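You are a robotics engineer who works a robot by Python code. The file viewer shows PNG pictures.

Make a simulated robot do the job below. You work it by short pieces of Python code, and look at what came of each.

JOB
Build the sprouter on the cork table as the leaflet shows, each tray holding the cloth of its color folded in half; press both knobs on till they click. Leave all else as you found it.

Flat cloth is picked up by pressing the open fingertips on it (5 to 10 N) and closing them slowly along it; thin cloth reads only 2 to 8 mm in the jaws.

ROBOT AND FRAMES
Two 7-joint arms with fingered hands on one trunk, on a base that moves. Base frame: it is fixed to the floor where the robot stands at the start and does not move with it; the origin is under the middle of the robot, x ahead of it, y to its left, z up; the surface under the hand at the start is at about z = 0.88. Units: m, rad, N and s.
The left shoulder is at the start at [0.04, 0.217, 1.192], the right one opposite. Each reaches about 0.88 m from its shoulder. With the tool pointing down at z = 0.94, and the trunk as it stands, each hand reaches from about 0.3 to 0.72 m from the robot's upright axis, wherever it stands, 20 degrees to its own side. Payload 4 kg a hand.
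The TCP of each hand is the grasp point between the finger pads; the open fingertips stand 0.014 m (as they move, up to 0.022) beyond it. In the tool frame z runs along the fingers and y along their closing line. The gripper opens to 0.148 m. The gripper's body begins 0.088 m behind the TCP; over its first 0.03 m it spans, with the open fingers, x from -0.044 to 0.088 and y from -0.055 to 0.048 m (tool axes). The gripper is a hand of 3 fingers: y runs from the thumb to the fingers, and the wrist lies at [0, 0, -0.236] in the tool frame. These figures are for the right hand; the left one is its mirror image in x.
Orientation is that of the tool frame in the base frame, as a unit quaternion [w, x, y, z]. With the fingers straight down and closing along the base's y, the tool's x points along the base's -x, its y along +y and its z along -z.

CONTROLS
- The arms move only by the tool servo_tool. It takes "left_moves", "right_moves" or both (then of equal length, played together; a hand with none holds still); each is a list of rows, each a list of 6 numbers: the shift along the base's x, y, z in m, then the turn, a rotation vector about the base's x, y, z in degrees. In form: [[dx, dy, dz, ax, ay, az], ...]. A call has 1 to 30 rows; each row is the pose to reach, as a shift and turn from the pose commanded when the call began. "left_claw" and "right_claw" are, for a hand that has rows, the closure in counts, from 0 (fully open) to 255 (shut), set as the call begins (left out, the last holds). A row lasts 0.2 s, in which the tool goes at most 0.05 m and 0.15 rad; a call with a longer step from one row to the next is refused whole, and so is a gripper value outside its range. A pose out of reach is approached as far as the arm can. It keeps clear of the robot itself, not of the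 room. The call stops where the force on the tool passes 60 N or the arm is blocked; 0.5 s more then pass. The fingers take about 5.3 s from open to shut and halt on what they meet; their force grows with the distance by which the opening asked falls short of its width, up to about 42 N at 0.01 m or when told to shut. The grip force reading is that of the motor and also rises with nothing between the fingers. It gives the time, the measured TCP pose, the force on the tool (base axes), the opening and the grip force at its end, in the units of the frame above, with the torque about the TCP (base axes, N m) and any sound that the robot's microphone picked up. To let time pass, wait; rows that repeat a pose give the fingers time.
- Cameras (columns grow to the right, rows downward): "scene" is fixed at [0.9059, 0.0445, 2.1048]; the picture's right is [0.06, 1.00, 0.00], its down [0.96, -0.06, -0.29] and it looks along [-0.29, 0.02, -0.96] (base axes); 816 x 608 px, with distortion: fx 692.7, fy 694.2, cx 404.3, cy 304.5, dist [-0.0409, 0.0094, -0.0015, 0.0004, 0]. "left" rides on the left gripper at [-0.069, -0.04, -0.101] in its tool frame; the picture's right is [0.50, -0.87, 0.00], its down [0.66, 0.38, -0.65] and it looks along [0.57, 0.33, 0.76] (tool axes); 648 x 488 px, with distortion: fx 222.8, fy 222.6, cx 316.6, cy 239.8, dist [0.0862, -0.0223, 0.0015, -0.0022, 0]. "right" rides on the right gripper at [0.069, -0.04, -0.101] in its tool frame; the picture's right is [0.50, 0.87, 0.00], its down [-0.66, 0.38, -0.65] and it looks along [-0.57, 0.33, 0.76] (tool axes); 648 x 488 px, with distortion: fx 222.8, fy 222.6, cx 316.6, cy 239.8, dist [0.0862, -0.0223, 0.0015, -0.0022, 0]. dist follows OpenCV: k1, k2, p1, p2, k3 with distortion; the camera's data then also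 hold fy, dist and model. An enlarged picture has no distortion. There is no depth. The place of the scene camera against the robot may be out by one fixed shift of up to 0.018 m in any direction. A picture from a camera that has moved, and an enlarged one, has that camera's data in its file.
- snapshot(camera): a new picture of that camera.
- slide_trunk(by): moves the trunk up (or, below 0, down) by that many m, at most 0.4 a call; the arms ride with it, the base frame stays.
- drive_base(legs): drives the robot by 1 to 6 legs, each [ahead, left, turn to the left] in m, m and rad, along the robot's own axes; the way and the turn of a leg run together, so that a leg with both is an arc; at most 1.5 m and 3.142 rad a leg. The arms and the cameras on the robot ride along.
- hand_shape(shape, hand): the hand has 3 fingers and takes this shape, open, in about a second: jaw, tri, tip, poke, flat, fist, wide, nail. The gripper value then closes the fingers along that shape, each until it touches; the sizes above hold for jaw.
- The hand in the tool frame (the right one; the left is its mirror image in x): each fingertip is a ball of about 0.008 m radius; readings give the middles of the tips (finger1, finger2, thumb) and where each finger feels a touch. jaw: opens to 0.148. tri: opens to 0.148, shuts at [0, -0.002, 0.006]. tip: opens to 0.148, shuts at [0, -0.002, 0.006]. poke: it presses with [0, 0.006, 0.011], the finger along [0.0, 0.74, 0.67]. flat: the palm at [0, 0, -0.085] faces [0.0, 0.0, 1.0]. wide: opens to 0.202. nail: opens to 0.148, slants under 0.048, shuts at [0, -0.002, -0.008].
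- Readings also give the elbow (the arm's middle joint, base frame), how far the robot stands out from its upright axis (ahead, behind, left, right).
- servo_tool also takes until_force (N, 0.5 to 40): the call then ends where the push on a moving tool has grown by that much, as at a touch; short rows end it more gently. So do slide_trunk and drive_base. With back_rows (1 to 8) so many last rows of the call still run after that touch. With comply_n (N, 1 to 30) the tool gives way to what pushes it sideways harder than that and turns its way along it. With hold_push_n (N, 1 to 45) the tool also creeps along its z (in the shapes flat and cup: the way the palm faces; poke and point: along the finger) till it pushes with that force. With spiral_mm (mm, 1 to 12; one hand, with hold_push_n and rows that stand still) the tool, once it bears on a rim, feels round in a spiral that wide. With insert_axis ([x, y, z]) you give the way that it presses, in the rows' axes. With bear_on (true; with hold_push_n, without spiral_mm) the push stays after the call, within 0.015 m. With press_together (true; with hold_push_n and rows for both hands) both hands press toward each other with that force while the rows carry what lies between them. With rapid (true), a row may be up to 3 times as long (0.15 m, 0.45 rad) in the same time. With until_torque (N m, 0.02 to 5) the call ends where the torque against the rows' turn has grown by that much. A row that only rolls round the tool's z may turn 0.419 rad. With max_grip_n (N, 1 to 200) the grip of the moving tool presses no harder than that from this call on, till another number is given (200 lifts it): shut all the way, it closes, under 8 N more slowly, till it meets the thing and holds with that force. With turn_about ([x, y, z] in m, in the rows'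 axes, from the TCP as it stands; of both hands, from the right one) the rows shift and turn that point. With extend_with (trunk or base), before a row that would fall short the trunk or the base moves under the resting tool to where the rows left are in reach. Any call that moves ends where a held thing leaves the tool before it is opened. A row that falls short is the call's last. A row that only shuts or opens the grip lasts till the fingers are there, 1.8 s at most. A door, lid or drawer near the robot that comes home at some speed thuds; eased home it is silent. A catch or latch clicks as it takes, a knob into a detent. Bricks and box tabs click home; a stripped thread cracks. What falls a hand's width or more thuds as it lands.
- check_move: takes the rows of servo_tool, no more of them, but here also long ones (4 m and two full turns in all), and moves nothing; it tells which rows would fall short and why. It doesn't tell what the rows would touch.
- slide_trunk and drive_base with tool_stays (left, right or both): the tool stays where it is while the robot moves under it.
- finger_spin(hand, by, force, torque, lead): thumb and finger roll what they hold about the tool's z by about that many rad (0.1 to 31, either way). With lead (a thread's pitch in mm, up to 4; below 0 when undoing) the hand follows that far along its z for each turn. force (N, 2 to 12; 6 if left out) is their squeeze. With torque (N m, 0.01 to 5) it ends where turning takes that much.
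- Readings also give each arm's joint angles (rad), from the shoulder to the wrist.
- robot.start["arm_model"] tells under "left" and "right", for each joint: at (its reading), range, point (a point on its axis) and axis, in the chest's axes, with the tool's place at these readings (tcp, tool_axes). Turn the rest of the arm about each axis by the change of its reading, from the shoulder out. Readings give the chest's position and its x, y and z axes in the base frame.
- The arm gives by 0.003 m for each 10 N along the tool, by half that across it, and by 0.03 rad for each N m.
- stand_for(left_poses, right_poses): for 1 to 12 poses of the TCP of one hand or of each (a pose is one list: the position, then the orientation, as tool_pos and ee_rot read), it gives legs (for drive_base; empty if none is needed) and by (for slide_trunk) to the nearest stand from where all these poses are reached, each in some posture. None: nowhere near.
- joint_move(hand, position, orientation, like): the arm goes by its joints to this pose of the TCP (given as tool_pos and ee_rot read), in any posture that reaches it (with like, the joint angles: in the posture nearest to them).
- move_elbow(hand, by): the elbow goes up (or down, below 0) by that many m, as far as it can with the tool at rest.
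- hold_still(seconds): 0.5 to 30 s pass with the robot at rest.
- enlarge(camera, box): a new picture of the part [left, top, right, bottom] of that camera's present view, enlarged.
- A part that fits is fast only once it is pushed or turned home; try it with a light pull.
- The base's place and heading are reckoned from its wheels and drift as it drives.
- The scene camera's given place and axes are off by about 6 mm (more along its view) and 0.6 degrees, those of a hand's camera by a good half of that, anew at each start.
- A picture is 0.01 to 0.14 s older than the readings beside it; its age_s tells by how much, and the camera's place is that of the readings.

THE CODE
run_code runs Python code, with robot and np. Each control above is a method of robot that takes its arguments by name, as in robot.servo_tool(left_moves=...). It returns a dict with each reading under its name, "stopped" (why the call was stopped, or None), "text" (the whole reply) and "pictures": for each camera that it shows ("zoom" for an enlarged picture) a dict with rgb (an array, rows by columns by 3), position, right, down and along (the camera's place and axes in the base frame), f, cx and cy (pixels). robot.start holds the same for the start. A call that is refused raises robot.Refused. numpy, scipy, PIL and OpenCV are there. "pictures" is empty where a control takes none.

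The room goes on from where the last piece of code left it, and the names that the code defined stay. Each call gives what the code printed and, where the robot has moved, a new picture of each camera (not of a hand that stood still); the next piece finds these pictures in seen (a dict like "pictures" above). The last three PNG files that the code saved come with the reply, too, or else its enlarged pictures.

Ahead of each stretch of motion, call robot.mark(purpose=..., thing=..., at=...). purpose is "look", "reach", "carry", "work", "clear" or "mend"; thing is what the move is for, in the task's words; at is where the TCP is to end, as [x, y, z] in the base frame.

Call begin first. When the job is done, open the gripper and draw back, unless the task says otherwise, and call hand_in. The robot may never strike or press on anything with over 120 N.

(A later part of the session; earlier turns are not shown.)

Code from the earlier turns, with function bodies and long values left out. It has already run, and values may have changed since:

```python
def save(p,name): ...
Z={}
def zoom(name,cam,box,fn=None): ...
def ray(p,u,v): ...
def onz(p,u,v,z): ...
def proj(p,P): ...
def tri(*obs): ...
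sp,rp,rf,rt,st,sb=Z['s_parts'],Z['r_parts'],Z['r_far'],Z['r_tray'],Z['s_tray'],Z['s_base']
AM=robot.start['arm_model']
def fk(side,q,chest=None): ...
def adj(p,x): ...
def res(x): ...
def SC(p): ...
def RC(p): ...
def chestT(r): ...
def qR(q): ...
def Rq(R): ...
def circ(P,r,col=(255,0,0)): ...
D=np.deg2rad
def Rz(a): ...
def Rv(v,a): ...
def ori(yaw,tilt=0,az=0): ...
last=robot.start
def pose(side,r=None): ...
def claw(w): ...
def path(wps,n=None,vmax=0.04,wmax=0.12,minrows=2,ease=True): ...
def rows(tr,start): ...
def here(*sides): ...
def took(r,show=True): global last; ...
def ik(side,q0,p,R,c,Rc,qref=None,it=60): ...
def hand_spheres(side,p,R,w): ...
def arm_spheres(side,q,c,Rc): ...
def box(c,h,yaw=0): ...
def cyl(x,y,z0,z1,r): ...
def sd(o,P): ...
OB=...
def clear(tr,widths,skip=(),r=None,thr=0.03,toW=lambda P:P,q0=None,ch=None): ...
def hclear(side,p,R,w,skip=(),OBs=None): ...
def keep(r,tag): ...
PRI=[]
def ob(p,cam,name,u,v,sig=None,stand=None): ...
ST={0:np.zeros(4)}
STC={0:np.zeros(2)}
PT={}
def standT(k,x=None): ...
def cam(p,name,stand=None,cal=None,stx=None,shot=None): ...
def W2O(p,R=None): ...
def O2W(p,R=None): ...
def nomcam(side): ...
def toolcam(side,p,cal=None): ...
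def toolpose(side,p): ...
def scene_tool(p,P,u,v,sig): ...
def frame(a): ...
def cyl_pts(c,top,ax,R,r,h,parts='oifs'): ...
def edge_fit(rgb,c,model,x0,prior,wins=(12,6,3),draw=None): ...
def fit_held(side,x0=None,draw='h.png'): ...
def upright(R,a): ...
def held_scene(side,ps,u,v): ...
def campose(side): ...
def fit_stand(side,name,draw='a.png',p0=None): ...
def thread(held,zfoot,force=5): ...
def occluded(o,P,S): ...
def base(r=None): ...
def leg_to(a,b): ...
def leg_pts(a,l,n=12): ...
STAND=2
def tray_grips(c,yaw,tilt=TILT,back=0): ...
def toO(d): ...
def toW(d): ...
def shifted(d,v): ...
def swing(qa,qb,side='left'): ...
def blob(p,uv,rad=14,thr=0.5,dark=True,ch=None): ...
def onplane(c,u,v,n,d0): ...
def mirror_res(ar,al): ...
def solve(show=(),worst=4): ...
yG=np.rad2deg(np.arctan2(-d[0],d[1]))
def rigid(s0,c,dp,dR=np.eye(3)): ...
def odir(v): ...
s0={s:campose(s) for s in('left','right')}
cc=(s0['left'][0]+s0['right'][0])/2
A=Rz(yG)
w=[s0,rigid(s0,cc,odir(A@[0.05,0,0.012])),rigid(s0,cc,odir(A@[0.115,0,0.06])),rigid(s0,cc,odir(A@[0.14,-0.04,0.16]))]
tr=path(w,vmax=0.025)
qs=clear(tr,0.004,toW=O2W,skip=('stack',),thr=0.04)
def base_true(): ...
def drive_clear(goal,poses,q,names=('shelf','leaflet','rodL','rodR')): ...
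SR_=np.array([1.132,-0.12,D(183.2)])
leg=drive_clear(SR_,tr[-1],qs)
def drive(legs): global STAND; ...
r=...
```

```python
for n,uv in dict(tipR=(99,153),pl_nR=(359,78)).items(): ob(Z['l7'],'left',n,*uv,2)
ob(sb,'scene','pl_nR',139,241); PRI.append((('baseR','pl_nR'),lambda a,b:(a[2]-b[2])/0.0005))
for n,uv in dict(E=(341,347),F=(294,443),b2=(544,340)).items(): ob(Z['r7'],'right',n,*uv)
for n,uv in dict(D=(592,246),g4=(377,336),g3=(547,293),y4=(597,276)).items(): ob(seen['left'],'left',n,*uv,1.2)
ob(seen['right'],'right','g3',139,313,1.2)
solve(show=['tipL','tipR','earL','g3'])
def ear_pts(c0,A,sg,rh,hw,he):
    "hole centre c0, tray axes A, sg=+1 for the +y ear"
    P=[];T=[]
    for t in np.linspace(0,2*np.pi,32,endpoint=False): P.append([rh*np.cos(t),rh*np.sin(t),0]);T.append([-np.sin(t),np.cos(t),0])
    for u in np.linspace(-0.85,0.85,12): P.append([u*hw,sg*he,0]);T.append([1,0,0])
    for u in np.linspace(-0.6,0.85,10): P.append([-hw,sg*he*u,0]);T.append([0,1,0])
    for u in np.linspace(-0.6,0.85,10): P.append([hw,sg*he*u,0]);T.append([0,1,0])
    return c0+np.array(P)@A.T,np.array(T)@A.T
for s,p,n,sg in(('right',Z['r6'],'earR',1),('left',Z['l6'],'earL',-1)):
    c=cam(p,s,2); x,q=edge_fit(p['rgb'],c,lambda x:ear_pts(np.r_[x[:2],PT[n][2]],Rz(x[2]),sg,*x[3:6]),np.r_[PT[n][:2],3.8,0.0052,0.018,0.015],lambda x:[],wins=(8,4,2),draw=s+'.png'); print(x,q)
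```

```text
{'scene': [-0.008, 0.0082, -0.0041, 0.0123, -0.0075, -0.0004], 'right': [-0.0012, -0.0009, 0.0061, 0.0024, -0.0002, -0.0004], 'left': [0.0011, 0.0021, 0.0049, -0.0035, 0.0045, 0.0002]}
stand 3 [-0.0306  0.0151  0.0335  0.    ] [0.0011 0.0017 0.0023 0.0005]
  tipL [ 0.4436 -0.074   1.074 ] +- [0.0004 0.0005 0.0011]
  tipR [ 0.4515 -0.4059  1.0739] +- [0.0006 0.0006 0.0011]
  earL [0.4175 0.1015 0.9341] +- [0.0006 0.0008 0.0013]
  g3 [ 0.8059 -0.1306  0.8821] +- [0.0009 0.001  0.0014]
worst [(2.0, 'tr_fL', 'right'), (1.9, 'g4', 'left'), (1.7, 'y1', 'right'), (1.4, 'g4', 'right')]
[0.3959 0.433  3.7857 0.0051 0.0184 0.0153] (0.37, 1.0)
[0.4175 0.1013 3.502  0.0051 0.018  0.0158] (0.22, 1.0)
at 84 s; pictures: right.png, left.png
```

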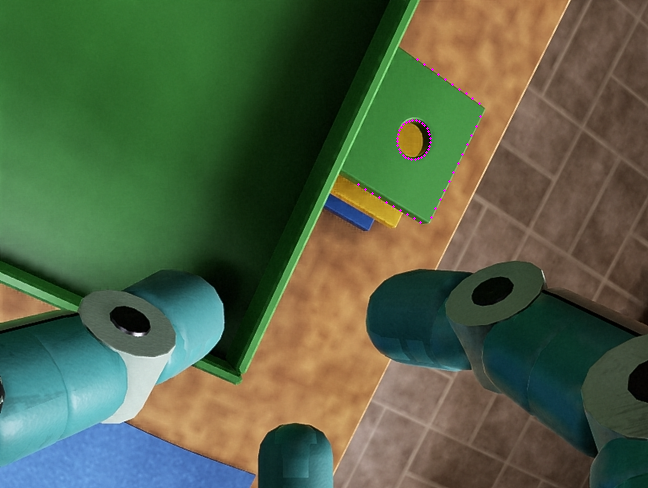

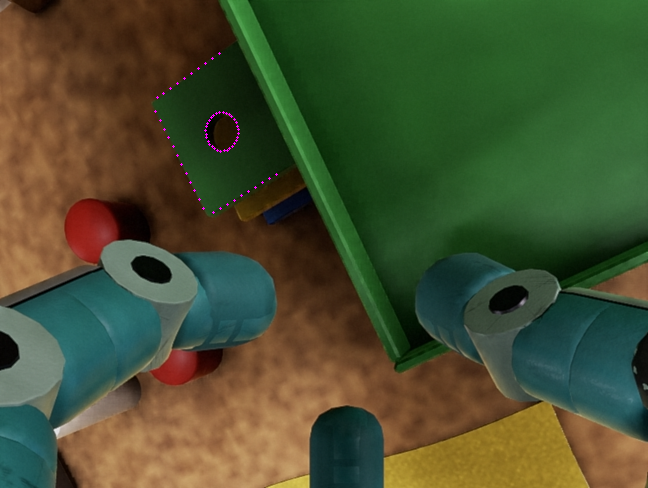

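```python
HT={}
def fit_ears(draw=False):
    "hole centres (world) from the hand cameras; starts from the last places in the tool frames"
    out={}
    for s,sg in(('right',1),('left',-1)):
        p=robot.enlarge(camera=s,box=[335,110,425,200] if s=='right' else [210,110,300,200])['pictures']['zoom']; c=cam(p,s); T,R=O2W(*toolpose(s,p))
        h0=T+R@HT[s]; yaw=np.rad2deg(np.arctan2(-R[0,1]*sg,R[1,1]*sg))
        x,q=edge_fit(p['rgb'],c,lambda x:ear_pts(x[:3],Rz(x[3]),sg,0.0051,0.0181,0.0155),np.r_[h0,yaw],lambda x:[(x[2]-h0[2])/0.0002,(x[3]-yaw)/1.0],wins=(14,7,3),draw=s+'.png' if draw else 'tmp_'+s+'.jpg')
        out[s]=x[:3]; HT[s]=R.T@(x[:3]-T); print(s,'hole',x,q,'in tool',HT[s])
    print('spacing',np.linalg.norm(out['right']-out['left'])); return out
for s,p,uv,dz in(('right',Z['r7'],(322,103),-0.0160),('left',Z['l7'],(455,287),-0.0152)):
    T,R=O2W(*toolpose(s,p)); HT[s]=R.T@(onz(cam(p,s),*uv,T[2]+dz)-T)
H=fit_ears(True)
print('scene',onz(cam(Z['s7'],'scene'),737.5,286,H['right'][2]))
cs=cam(Z['s7'],'scene'); a,b=onz(cs,158,174,H['left'][2]+0.0195),onz(cs,692,139,H['right'][2]+0.0195); print('far corners',a,b,np.linalg.norm(a-b))
```

```text
right hole [0.5162 0.0009 1.1087 2.5326] (0.88, 0.88) in tool [0.04   0.0201 0.0434]
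left hole [ 0.522  -0.3335  1.1083  1.2865] (0.4, 0.91) in tool [-0.0367  0.0211  0.0422]
spacing 0.3344532015351395
scene [ 0.5157 -0.0005  1.1087]
far corners [ 0.4412 -0.3125  1.1278] [ 0.4356 -0.0215  1.1282] 0.29105981992657054
at 84 s; pictures: right.png, left.png
```

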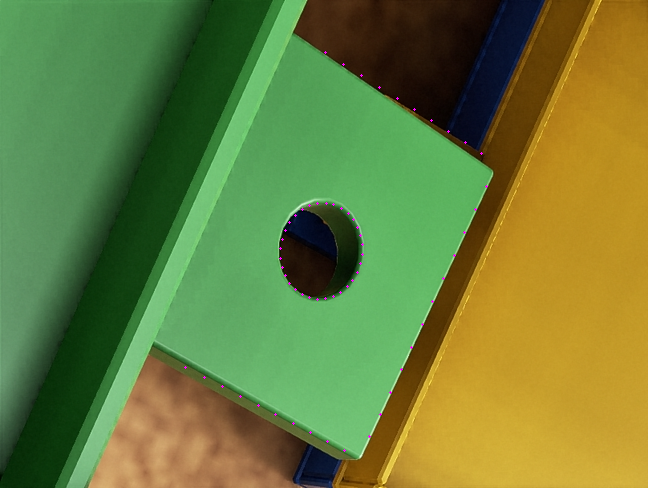

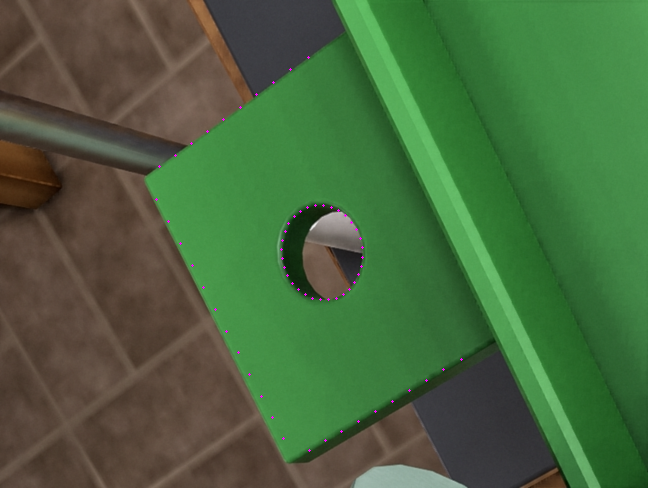

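```python
RODS={'L':PT['tipL'][:2].copy(),'R':PT['tipR'][:2].copy()};ZTIP=PT['tipL'][2]
for k,v in RODS.items(): OB['rod'+k]=cyl(*v,0.89,ZTIP,0.004)
def tray_to(s0,H,ztop,mid=None,yaw=None):
    "odometry poses of both hands that put the holes over the rods with the ears' tops at ztop"
    m=(H['left']+H['right'])/2; d=H['right']-H['left']; dr=RODS['L']-RODS['R']
    a=np.arctan2(-dr[0],dr[1])-np.arctan2(-d[0],d[1]); tgt=np.r_[(RODS['L']+RODS['R'])/2,ztop]
    return toO(rigid(toW(s0),m,tgt-m,Rz(np.rad2deg(a))))
s0={s:campose(s) for s in('left','right')}
H={'right':H['right']+[0,-0.001,0.001],'left':H['left']+[0,0.001,0.001]}
for s in H: T,R=O2W(*s0[s]); HT[s]=R.T@(H[s]-T)
tr=path([s0,tray_to(s0,H,ZTIP+0.026),tray_to(s0,H,ZTIP+0.007)],vmax=0.02); print(len(tr)); qs=clear(tr,0.004,toW=O2W,thr=0.04)
tr2=path([tr[-1],tray_to(s0,H,0.95)]); clear(tr2,(0.035,0.035),toW=O2W,q0=qs,thr=0.04)
r=took(robot.servo_tool(**rows(tr,s0)))
zoom('a','right',[335,110,425,200]);zoom('b','left',[210,110,300,200]);zoom('c','scene',[270,190,350,260])
```

```text
9
left ik err 0.0002 q [ 1.9   0.73 -1.73  1.61 -2.16  1.51 -1.14]
right ik err 0.0002 q [ 2.01  0.27 -1.9   1.53 -2.08  1.47 -0.68]
 clear: {'l-rodR': (0.039, 'ftip', 8)}
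left ik err 0.0001 q [ 1.65  0.75 -1.76  1.67 -2.33  1.31 -0.94]
right ik err 0.0001 q [ 1.79  0.27 -1.98  1.59 -2.29  1.34 -0.45]
 clear: {'l-rodR': (0.018, 'fd', 2), 'r-rodL': (0.022, 'fd', 2)}
t 87.5 stopped: None
  left [0.525, -0.3802, 1.0979] F [-0.6, 1.8, -0.6] M [-0.04, -0.21, -0.06] w 0.0047 g 39.8
  right [0.531, -0.0884, 1.0975] F [0.0, -3.9, -0.1] M [0.2, -0.14, -0.16] w 0.0034 g 40.2
  | left_touch: [-, -, [-0.0002, -0.0026, 0.0033]]
  | right_touch: [-, -, [-0.0011, -0.0027, 0.0042]]
  | left joints allow a turn about the tool's z of: [1.92, -4.538]
  | right joints allow a turn about the tool's z of: [4.189, -2.443]
at 87 s; pictures: scene, right, left, a.png, b.png, c.png
```

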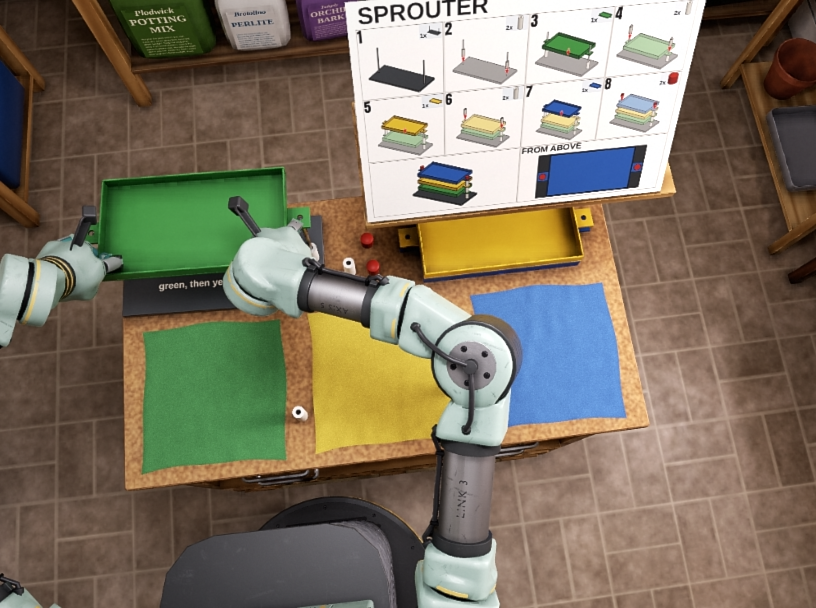

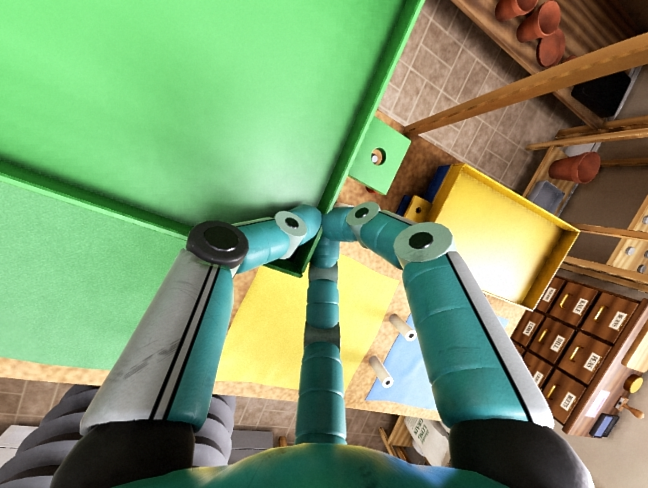

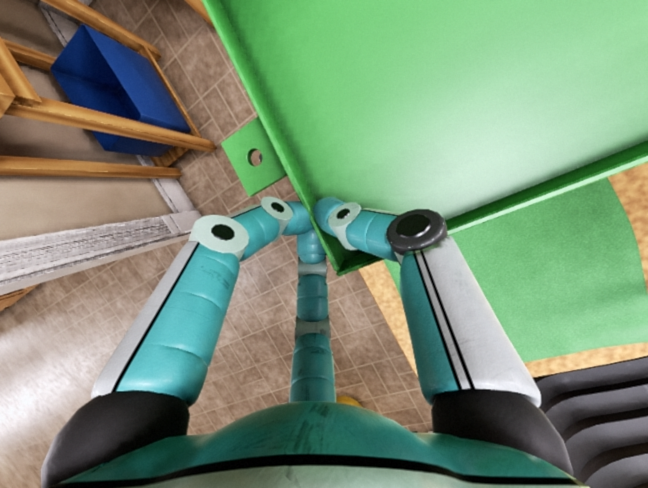

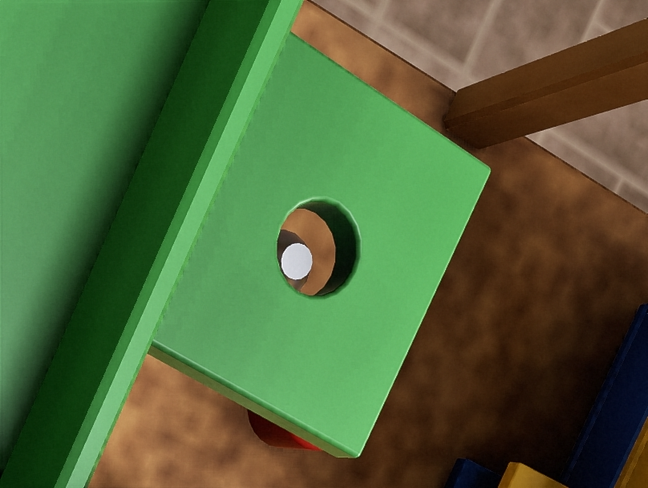

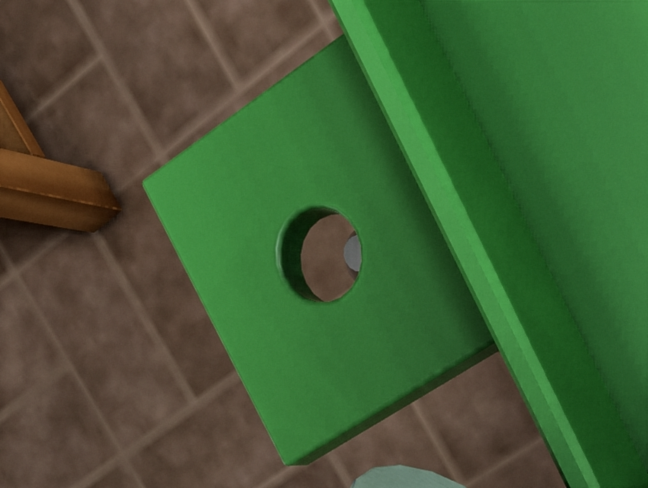

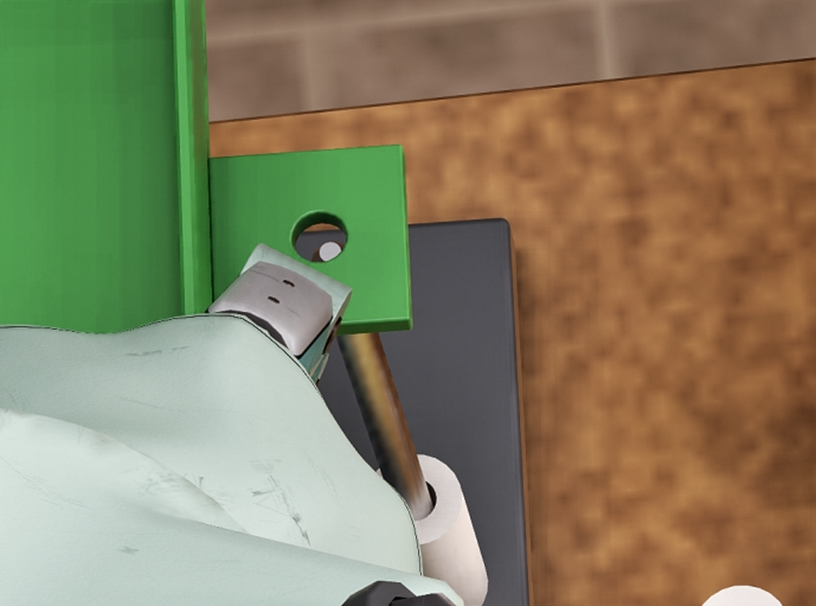

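```python
ob(Z['a'],'right','tipL',296,261,2); ob(Z['b'],'left','tipR',360,253,3)
def hole_offsets(obs):
    offs=[]
    for s,p,tip,hole in obs:
        T,R=O2W(*toolpose(s,p)); zh=(T+R@HT[s])[2]; c=cam(p,s); t=onz(c,*tip,ZTIP); h=onz(c,*hole,zh); print(s,'tip',t,'hole',h,'off',t-h); offs.append((t,h))
    return offs
of=hole_offsets([('right',Z['a'],(296,261),(319,246)),('left',Z['b'],(360,253),(320,254))])
def settle(of,ztop,force=6):
    s0={s:campose(s) for s in('left','right')}; (t1,h1),(t2,h2)=of
    m=(h1+h2)/2; a=np.arctan2(*(t1-t2)[[1,0]])-np.arctan2(*(h1-h2)[[1,0]]); dxy=((t1+t2)/2-m)*[1,1,0]; print('shift',dxy,'turn',np.rad2deg(a))
    at=lambda z:toO(rigid(toW(s0),m,dxy+[0,0,z-m[2]],Rz(np.rad2deg(a))))
    tr=[at(m[2]-0.001)]+path([at(m[2]-0.001),at(ZTIP-0.012)],vmax=0.006,ease=False)+path([at(ZTIP-0.012),at(ztop+0.008)],vmax=0.015,ease=False)+path([at(ztop+0.008),at(ztop)],vmax=0.003,ease=False)
    return took(robot.servo_tool(**rows(tr,s0),until_force=force))
zseat=PT['baseL'][2]+0.0498+0.004; print(zseat)
if max(np.linalg.norm((t-h)[:2]) for t,h in of)<0.004: r=settle(of,zseat-0.001)
```

```text
right tip [ 0.4438 -0.0735  1.074 ] hole [ 0.4435 -0.0747  1.0807] off [ 0.0004  0.0012 -0.0068]
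left tip [ 0.4518 -0.406   1.074 ] hole [ 0.4516 -0.4078  1.0803] off [ 0.0002  0.0018 -0.0064]
0.9495905178926488
shift [ 0.0003  0.0015 -0.    ] turn -0.03330058576594231
t 93.8 stopped: None
  left [0.5255, -0.3788, 0.9661] F [-0.7, 1.4, -0.3] M [-0.08, -0.14, 0.0] w 0.0047 g 40.4
  right [0.532, -0.0871, 0.9666] F [-0.7, -2.5, 2.1] M [0.16, -0.12, -0.14] w 0.0034 g 39.8
  | left_touch: [-, -, [0.0001, -0.0032, 0.0045]]
  | right_touch: [-, -, [0.0007, -0.0017, 0.0053]]
  | left joints allow a turn about the tool's z of: [2.443, -4.363]
  | right joints allow a turn about the tool's z of: [3.84, -2.793]
at 94 s; pictures: scene, right, left
```

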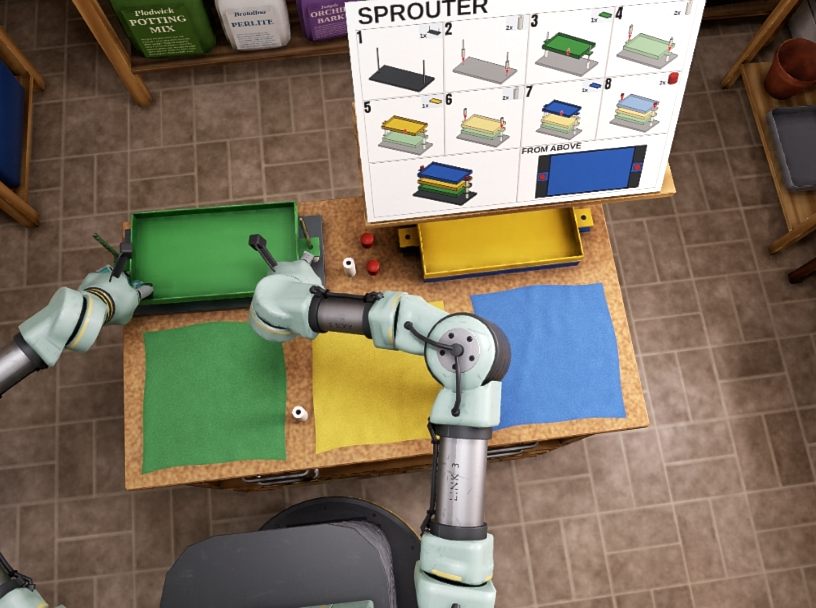

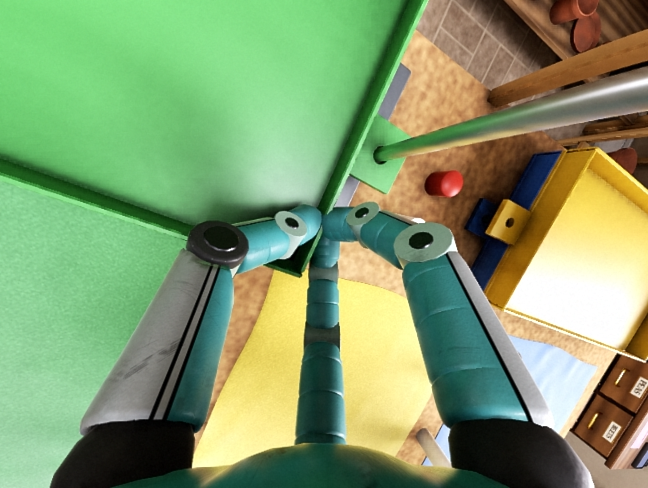

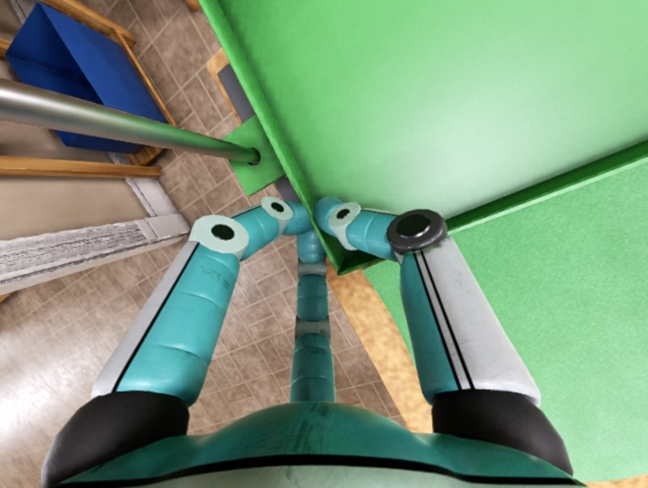

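```python
solve(show=['tipL','tipR','D','E'])
RODS={'L':PT['tipL'][:2].copy(),'R':PT['tipR'][:2].copy()};ZTIP=PT['tipL'][2]
print(base_true()*[1,1,180/np.pi])
c0,Rc0=chestT(last)
SHD={s:O2W(c0+Rc0@np.array(AM[s]['point'][1])) for s in('left','right')}; print(SHD)
for s,rod in(('left','R'),('right','L')):
    v=SHD[s][:2]-RODS[rod]; az=np.rad2deg(np.arctan2(v[1],v[0])); print(s,'dist',np.linalg.norm(v),'az',az)
    for dz in(0,0.08,0.12):
        print(' trunk',dz,[(t,[round(float(np.linalg.norm(np.r_[RODS[rod],z]-ori(0,t,az)[:,2]*0.242-SHD[s]-[0,0,dz])),3) for z in(1.135,0.99)]) for t in(0,5,10,15)])
```

```text
{'scene': [-0.008, 0.0082, -0.0039, 0.0123, -0.0075, -0.0003], 'right': [-0.0012, -0.0009, 0.0061, 0.0024, -0.0002, -0.0005], 'left': [0.0011, 0.0021, 0.0048, -0.0037, 0.0048, 0.0002]}
stand 3 [-0.0308  0.0148  0.0334 -0.    ] [0.0008 0.0015 0.0021 0.0005]
  tipL [ 0.4436 -0.074   1.074 ] +- [0.0004 0.0005 0.0011]
  tipR [ 0.4515 -0.406   1.074 ] +- [0.0006 0.0006 0.0011]
  D [ 0.7312 -0.1017  0.9311] +- [0.0007 0.0007 0.0013]
  E [0.6049 0.1895 0.9311] +- [0.0009 0.0011 0.0013]
worst [(2.0, 'tr_fL', 'right'), (1.9, 'g4', 'left'), (1.7, 'y1', 'right'), (1.4, 'g4', 'right')]
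[   1.125    -0.1117 -177.2481]
{'left': array([ 1.0988, -0.3335,  1.191 ]), 'right': array([1.0764, 0.099 , 1.1912])}
left dist 0.6513561669336142 az 6.391331117126385
 trunk 0 [(0, [0.677, 0.653]), (5, [0.657, 0.632]), (10, [0.636, 0.61]), (15, [0.615, 0.59])]
 trunk 0.08 [(0, [0.66, 0.653]), (5, [0.639, 0.632]), (10, [0.618, 0.611]), (15, [0.597, 0.591])]
 trunk 0.12 [(0, [0.655, 0.656]), (5, [0.634, 0.635]), (10, [0.613, 0.615]), (15, [0.592, 0.595])]
right dist 0.6560003288008944 az 15.295178502563994
 trunk 0 [(0, [0.682, 0.657]), (5, [0.661, 0.636]), (10, [0.64, 0.615]), (15, [0.619, 0.594])]
 trunk 0.08 [(0, [0.664, 0.657]), (5, [0.644, 0.636]), (10, [0.622, 0.615]), (15, [0.601, 0.595])]
 trunk 0.12 [(0, [0.659, 0.661]), (5, [0.638, 0.64]), (10, [0.617, 0.62]), (15, [0.596, 0.6])]
at 94 s; pictures: none, as the robot has not moved
```

```python
OB.pop('stack'); OB['stack']=box([0.407,0.267,0.906],[0.082,0.145,0.024],3.77)
MID=(RODS['L']+RODS['R'])/2; d=RODS['L']-RODS['R']; YP=np.rad2deg(np.arctan2(-d[0],d[1])); print(MID,YP)
OB['built']=box([*MID,0.957],[0.0815,0.145,0.012],YP)
for k,v in RODS.items(): OB['rod'+k]=cyl(*v,0.89,ZTIP,0.004)
robot.mark(purpose='clear',thing='green tray',at=[0.53,-0.087,1.046])
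z6=[[0]*6]
r=took(robot.servo_tool(left_moves=z6,right_moves=z6,left_claw=claw(0.03),right_claw=claw(0.03)),False); print(r['left_gripper_width'],r['right_gripper_width'],r['left_force'],r['right_force'])
r=took(robot.slide_trunk(by=0.08),False)
def sp_grip(P,R,back=0,depth=0.0105): return (np.r_[P[:2],P[2]-depth]-R@[0,0,0.0055+back],R)
RS={'left':ori(181.4,15,8),'right':ori(1.4,15,12)}
s0={s:campose(s) for s in('left','right')}
pre={'left':sp_grip(PT['D'],RS['left'],0.05),'right':sp_grip(PT['E'],RS['right'],0.05)}
mid={'left':(np.array([0.62,-0.30,1.05]),ori(181.4,24,4)),'right':(np.array([0.60,-0.02,1.05]),ori(1.4,24,6))}
tr=path([s0,toO(mid),toO(pre)]); print(len(tr)); clear(tr,0.045,toW=O2W)
robot.mark(purpose='reach',thing='next two spacers',at=list(map(float,W2O(sp_grip(PT['E'],RS['right'])[0]))))
r=took(robot.servo_tool(**rows(tr,s0),left_claw=claw(0.045),right_claw=claw(0.045)))
xD=fit_stand('left','D','left.png'); xE=fit_stand('right','E','right.png')
```

```text
[ 0.4476 -0.24  ] 1.362608824484288
0.0307 0.0315 [-0.5, 0.1, 1.1] [-0.1, -2.0, 0.3]
13
left ik err 0.0001 q [ 1.56  0.09 -1.79  2.08 -2.5   1.84 -0.15]
right ik err 0.0002 q [ 1.84  1.05 -2.16  1.95 -2.1   1.17 -0.9 ]
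 clear: {'l-rodR': (0.026, 'fd', 0), 'r-rodL': (0.029, 'fd', 0)}
t 100.8 stopped: None
  left [0.776, -0.1013, 0.9756] F [-0.9, 0.2, 0.1] M [-0.06, -0.16, 0.0] w 0.046 g 0.1
  right [0.6599, 0.1933, 0.9767] F [-0.2, -1.5, 0.2] M [0.24, -0.06, -0.06] w 0.0458 g 0.0
  | left joints allow a turn about the tool's z of: [3.491, -3.491]
  | right joints allow a turn about the tool's z of: [4.189, -2.269]
D seen at [ 0.7305 -0.1017  0.932 ] (0.01, 0.99) expected [ 0.7312 -0.1017  0.9311]
E seen at [0.6043 0.19   0.931 ] (0.23, 1.0) expected [0.6049 0.1895 0.9311]
at 101 s; pictures: scene, right, left, left.png, right.png
```

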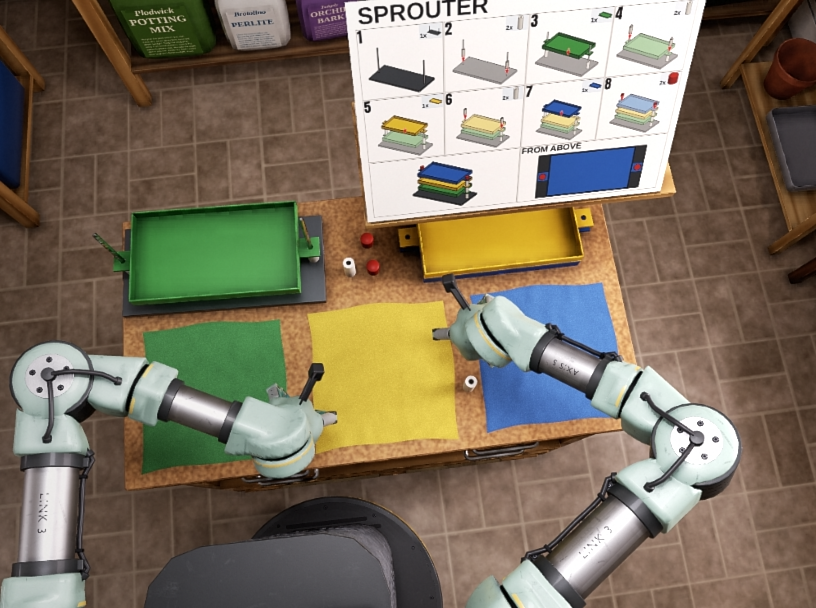

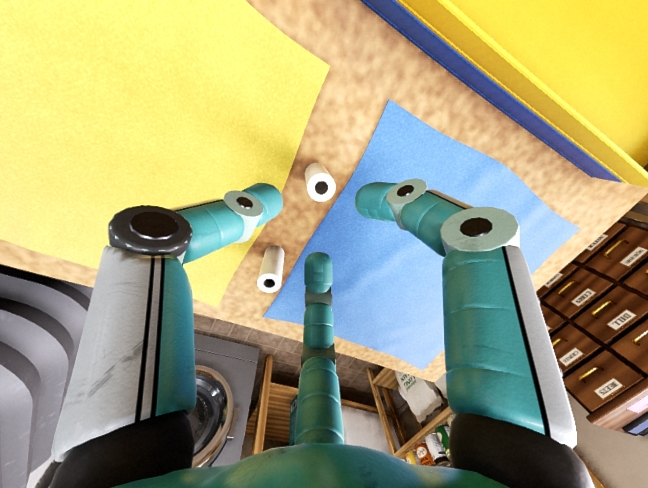

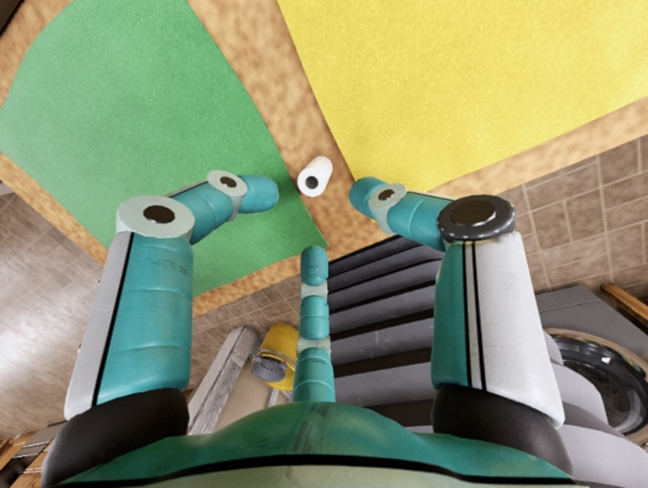

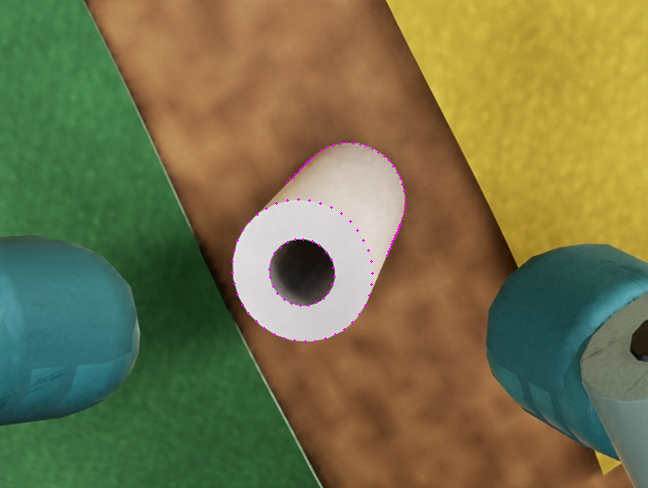

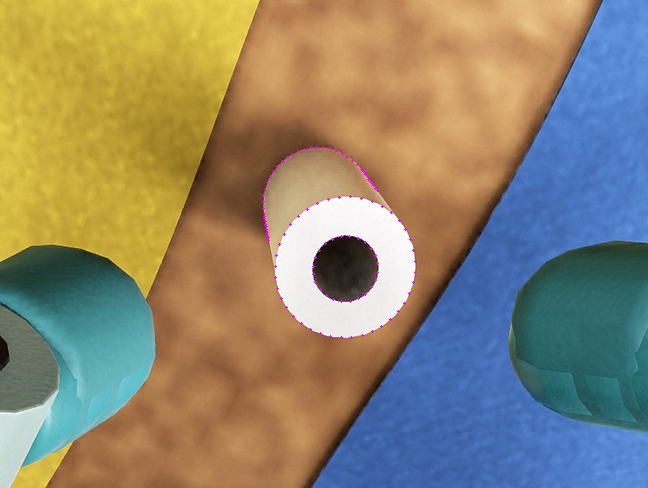

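```python
s0={s:campose(s) for s in('left','right')}
g={'left':sp_grip(xD,RS['left'],0,0.012),'right':sp_grip(xE,RS['right'],0,0.012)}
tr=path([s0,toO(g)],vmax=0.02)
r=took(robot.servo_tool(**rows(tr,s0)),False)
r=took(robot.servo_tool(left_moves=z6,right_moves=z6,left_claw=255,right_claw=255,max_grip_n=10))
FA={}
for s in('left','right'):
    a=RS[s].T@[0,0,-1]*0.6; FA[s]=fit_held(s,np.r_[-0.012*a[:2],-0.0065,a[:2]],draw=s+'.png')
```

```text
t 104.5 stopped: None
  left [0.7629, -0.1027, 0.9258] F [-0.3, 0.0, 0.4] M [-0.01, -0.07, 0.0] w 0.019 g 9.6
  right [0.6472, 0.1924, 0.9246] F [0.3, -0.9, 0.7] M [0.16, -0.04, -0.03] w 0.0156 g 10.1
  | left_mean force: [-0.13, -0.16, 0.51]
  | left_touch: [[-0.0068, 0.0039, 0.0033], [0.009, 0.0058, 0.0061], [-0.0003, -0.0105, 0.0051]]
  | right_mean force: [0.13, -1.1, 0.85]
  | right_touch: [[0.0057, 0.0049, 0.005], [-0.0106, 0.0052, 0.0061], [-0.0008, -0.0095, 0.0047]]
  | left joints allow a turn about the tool's z of: [3.491, -3.491]
  | right joints allow a turn about the tool's z of: [4.538, -2.269]
left held [-0.0008 -0.0019 -0.0071  0.1393  0.0155] (0.22, 1.0) at pads [ 0.0009 -0.0017  0.005 ] axis in room [-0.1192 -0.0524 -0.9915] foot [ 0.7272 -0.1021  0.8832]
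right held [-0.0003 -0.001  -0.0078 -0.172   0.0547] (0.24, 0.96) at pads [-0.0025 -0.0003  0.005 ] axis in room [-0.0855 -0.0007 -0.9963] foot [0.6046 0.1902 0.8822]
at 105 s; pictures: scene, right, left, left.png, right.png
```

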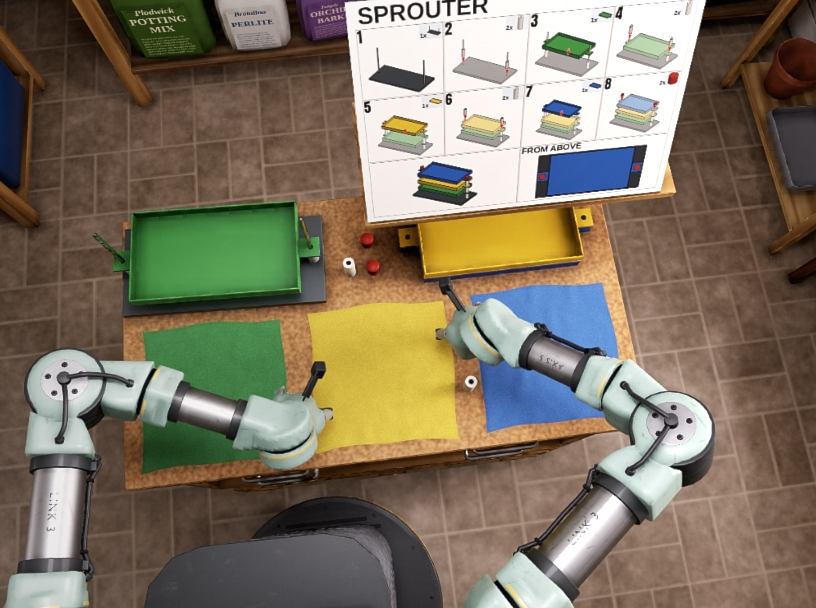

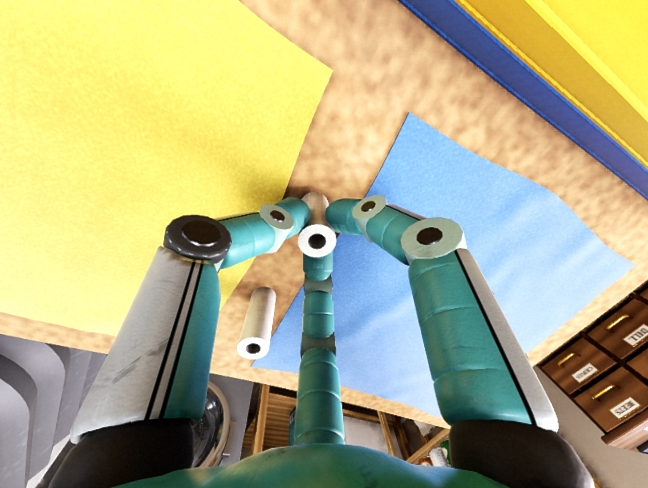

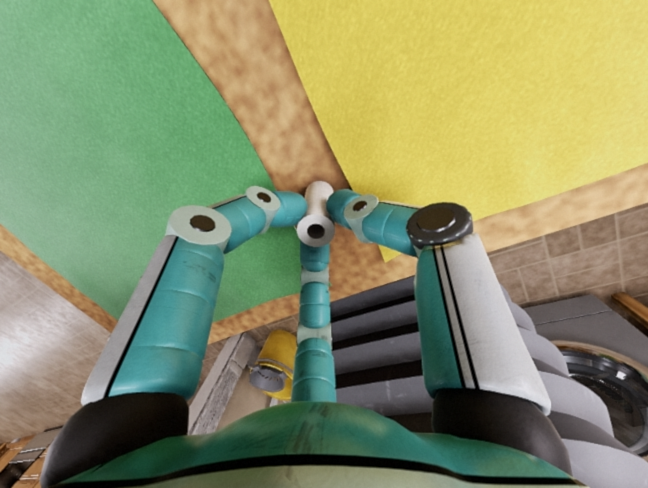

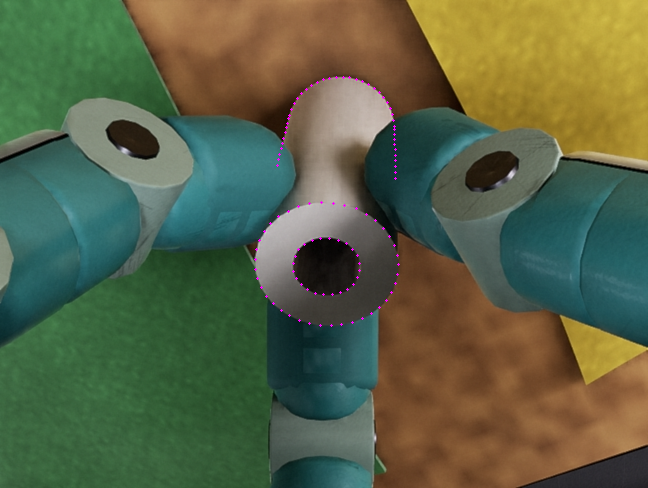

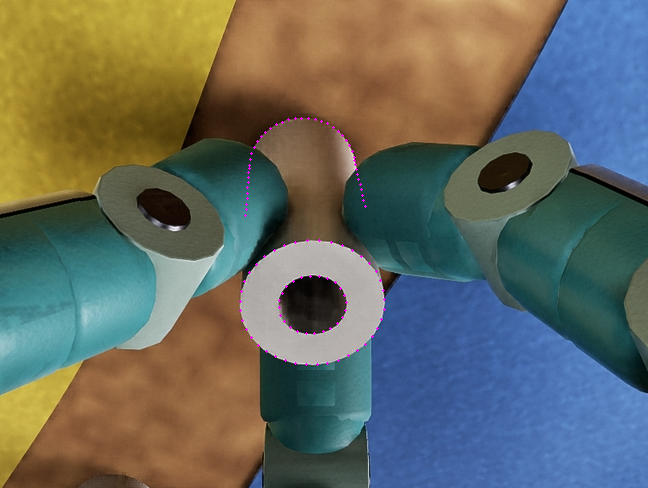

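```python
for k in('spD','spE'): OB.pop(k,None)
def over_rod(s,Rw,fa,rod,gap=0.02):
    R=upright(Rw,fa[1]); return (np.r_[RODS[rod],ZTIP+gap]-R@fa[0],R)
s0={s:campose(s) for s in('left','right')}; sw=toW(s0)
end={'left':over_rod('left',sw['left'][1],FA['left'],'R'),'right':over_rod('right',sw['right'][1],FA['right'],'L')}
mid={'left':(np.array([0.60,-0.29,1.11]),end['left'][1]),'right':(np.array([0.585,0.0,1.12]),end['right'][1])}
tr=path([s0,shifted(s0,[0.002,0,0.07]),toO(mid),toO(end)]); print(len(tr)); clear(tr,0.017,toW=O2W)
t_=robot.check_move(**rows(tr,s0))['text']; print(t_.split('\n')[0])
if t_.startswith('every row'):
    robot.mark(purpose='carry',thing='next two spacers onto the rods',at=list(map(float,W2O(np.r_[RODS['L'],0.994]))))
    r=took(robot.servo_tool(**rows(tr,s0))); print(r['left_joint angles'],r['right_joint angles'],r['chest position'])
    for s in('left','right'): FA[s]=fit_held(s,draw=s+'.png')
    print(RODS)
```

```text
16
left ik err 0.0002 q [ 1.8   0.36 -1.81  0.66 -1.9   1.81 -1.87]
right ik err 0.0002 q [ 1.85  0.07 -1.96  0.71 -1.66  1.65 -1.45]
 clear: {'r-shelf': (0.025, 'cam', 6), 'r-leaflet': (0.025, 'cam', 6)}
every row is in reach
t 109.2 stopped: None
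  left [0.4721, -0.3993, 1.1371] F [-0.2, -0.2, -0.6] M [0.03, -0.05, -0.02] w 0.0192 g 9.9
  right [0.4734, -0.0661, 1.1367] F [0.5, -0.9, -0.2] M [0.13, 0.05, -0.03] w 0.0156 g 9.4
  | left_touch: [[-0.007, 0.0035, 0.0041], [0.009, 0.004, 0.0057], [0.0006, -0.0111, 0.0047]]
  | right_touch: [[0.0057, 0.0052, 0.0058], [-0.0105, 0.0048, 0.0064], [-0.0003, -0.0086, 0.0045]]
  | left joints allow a turn about the tool's z of: [1.047, -5.061]
  | right joints allow a turn about the tool's z of: [4.363, -1.571]
[1.813, 0.386, -1.81, 0.747, -1.908, 1.799, -1.81] [1.869, 0.103, -1.967, 0.784, -1.66, 1.628, -1.408] [1.1525, -0.1304, 1.2715]
left held [-0.0011 -0.0021 -0.0073  0.1528  0.0262] (0.22, 0.98) at pads [ 0.0008 -0.0017  0.005 ] axis in room [ 0.0088 -0.0102 -0.9999] foot [ 0.4518 -0.4063  1.0946]
right held [ 0.0001 -0.0008 -0.0077 -0.1771  0.0455] (0.24, 0.97) at pads [-0.0021 -0.0002  0.005 ] axis in room [ 0.0007 -0.006  -1.    ] foot [ 0.4426 -0.074   1.094 ]
{'L': array([ 0.4436, -0.074 ]), 'R': array([ 0.4515, -0.406 ])}
at 109 s; pictures: scene, right, left, left.png, right.png
```

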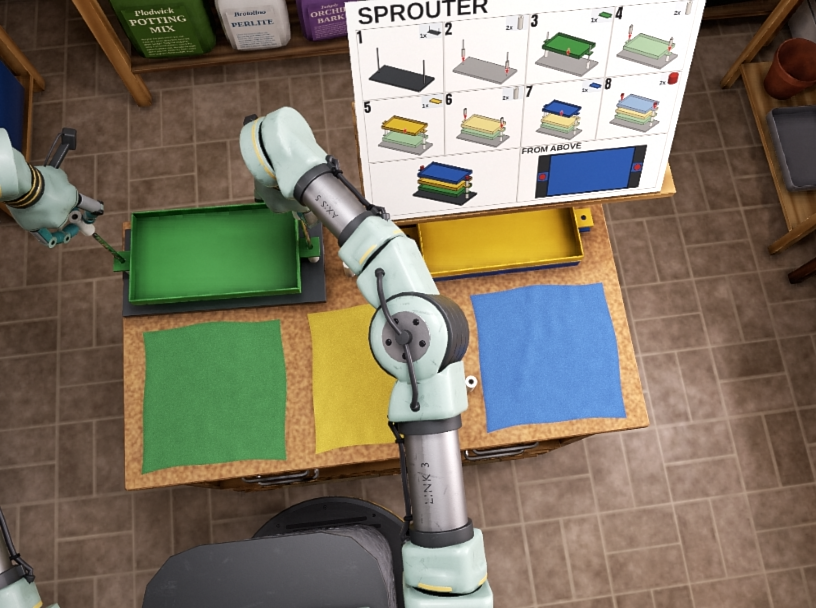

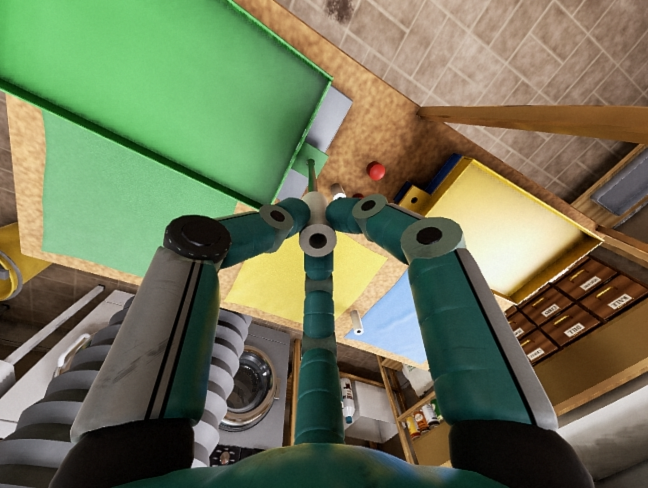

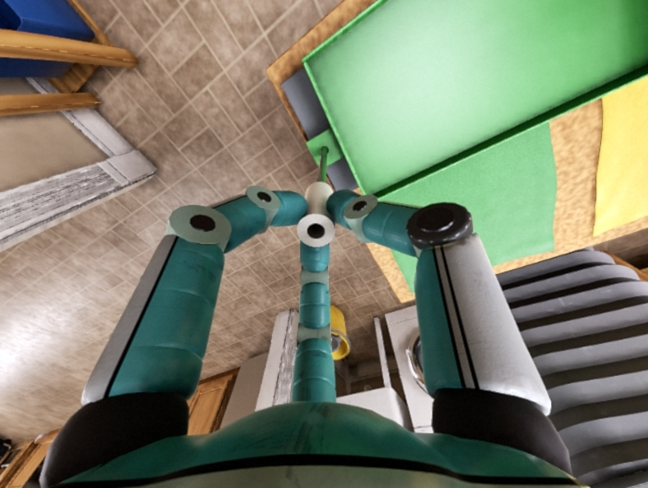

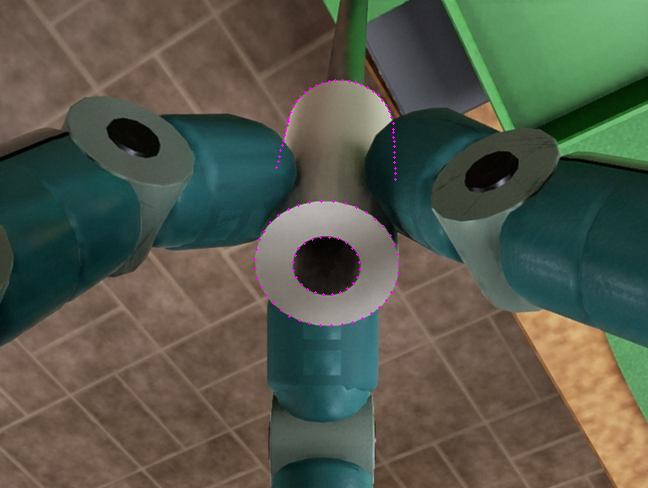

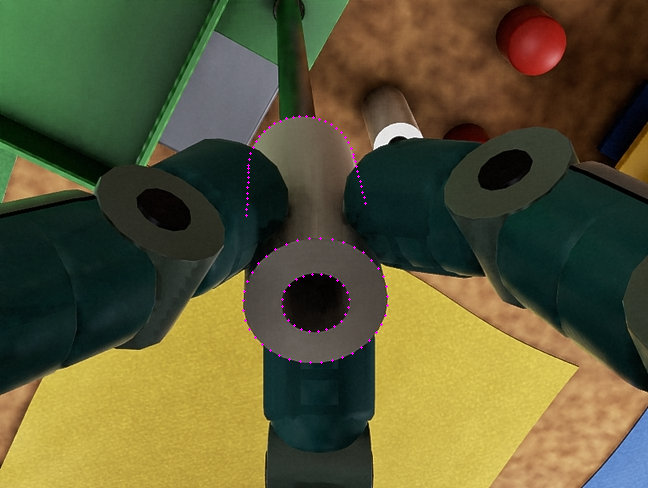

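```python
for s,rod in(('left','R'),('right','L')): print(s,proj(cam(seen[s],s),np.r_[RODS[rod],0.9496]))
r=thread({'left':(*FA['left'],'R'),'right':(*FA['right'],'L')},0.953)
```

```text
left [324.5592 149.8222]
right [309.8493 162.8028]
14 {'left': array([ 0.4728, -0.4   ,  0.9954]), 'right': array([ 0.4748, -0.0657,  0.9952])}
t 115.4 stopped: None
  left [0.4723, -0.3988, 0.996] F [-0.5, 0.1, 2.5] M [0.02, -0.05, 0.0] w 0.0185 g 10.4
  right [0.4749, -0.0661, 0.995] F [-2.7, -1.1, 0.8] M [0.21, -0.06, -0.02] w 0.0177 g 10.2
  | left_touch: [[-0.0066, 0.0032, 0.0043], [0.0099, 0.0058, 0.0062], [0.0004, -0.011, 0.0045]]
  | right_touch: [[0.007, 0.0053, 0.0044], [-0.0111, 0.005, 0.0063], [-0.0001, -0.0092, 0.0038]]
  | left joints allow a turn about the tool's z of: [1.222, -4.887]
  | right joints allow a turn about the tool's z of: [4.363, -1.745]
at 115 s; pictures: scene, right, left
```

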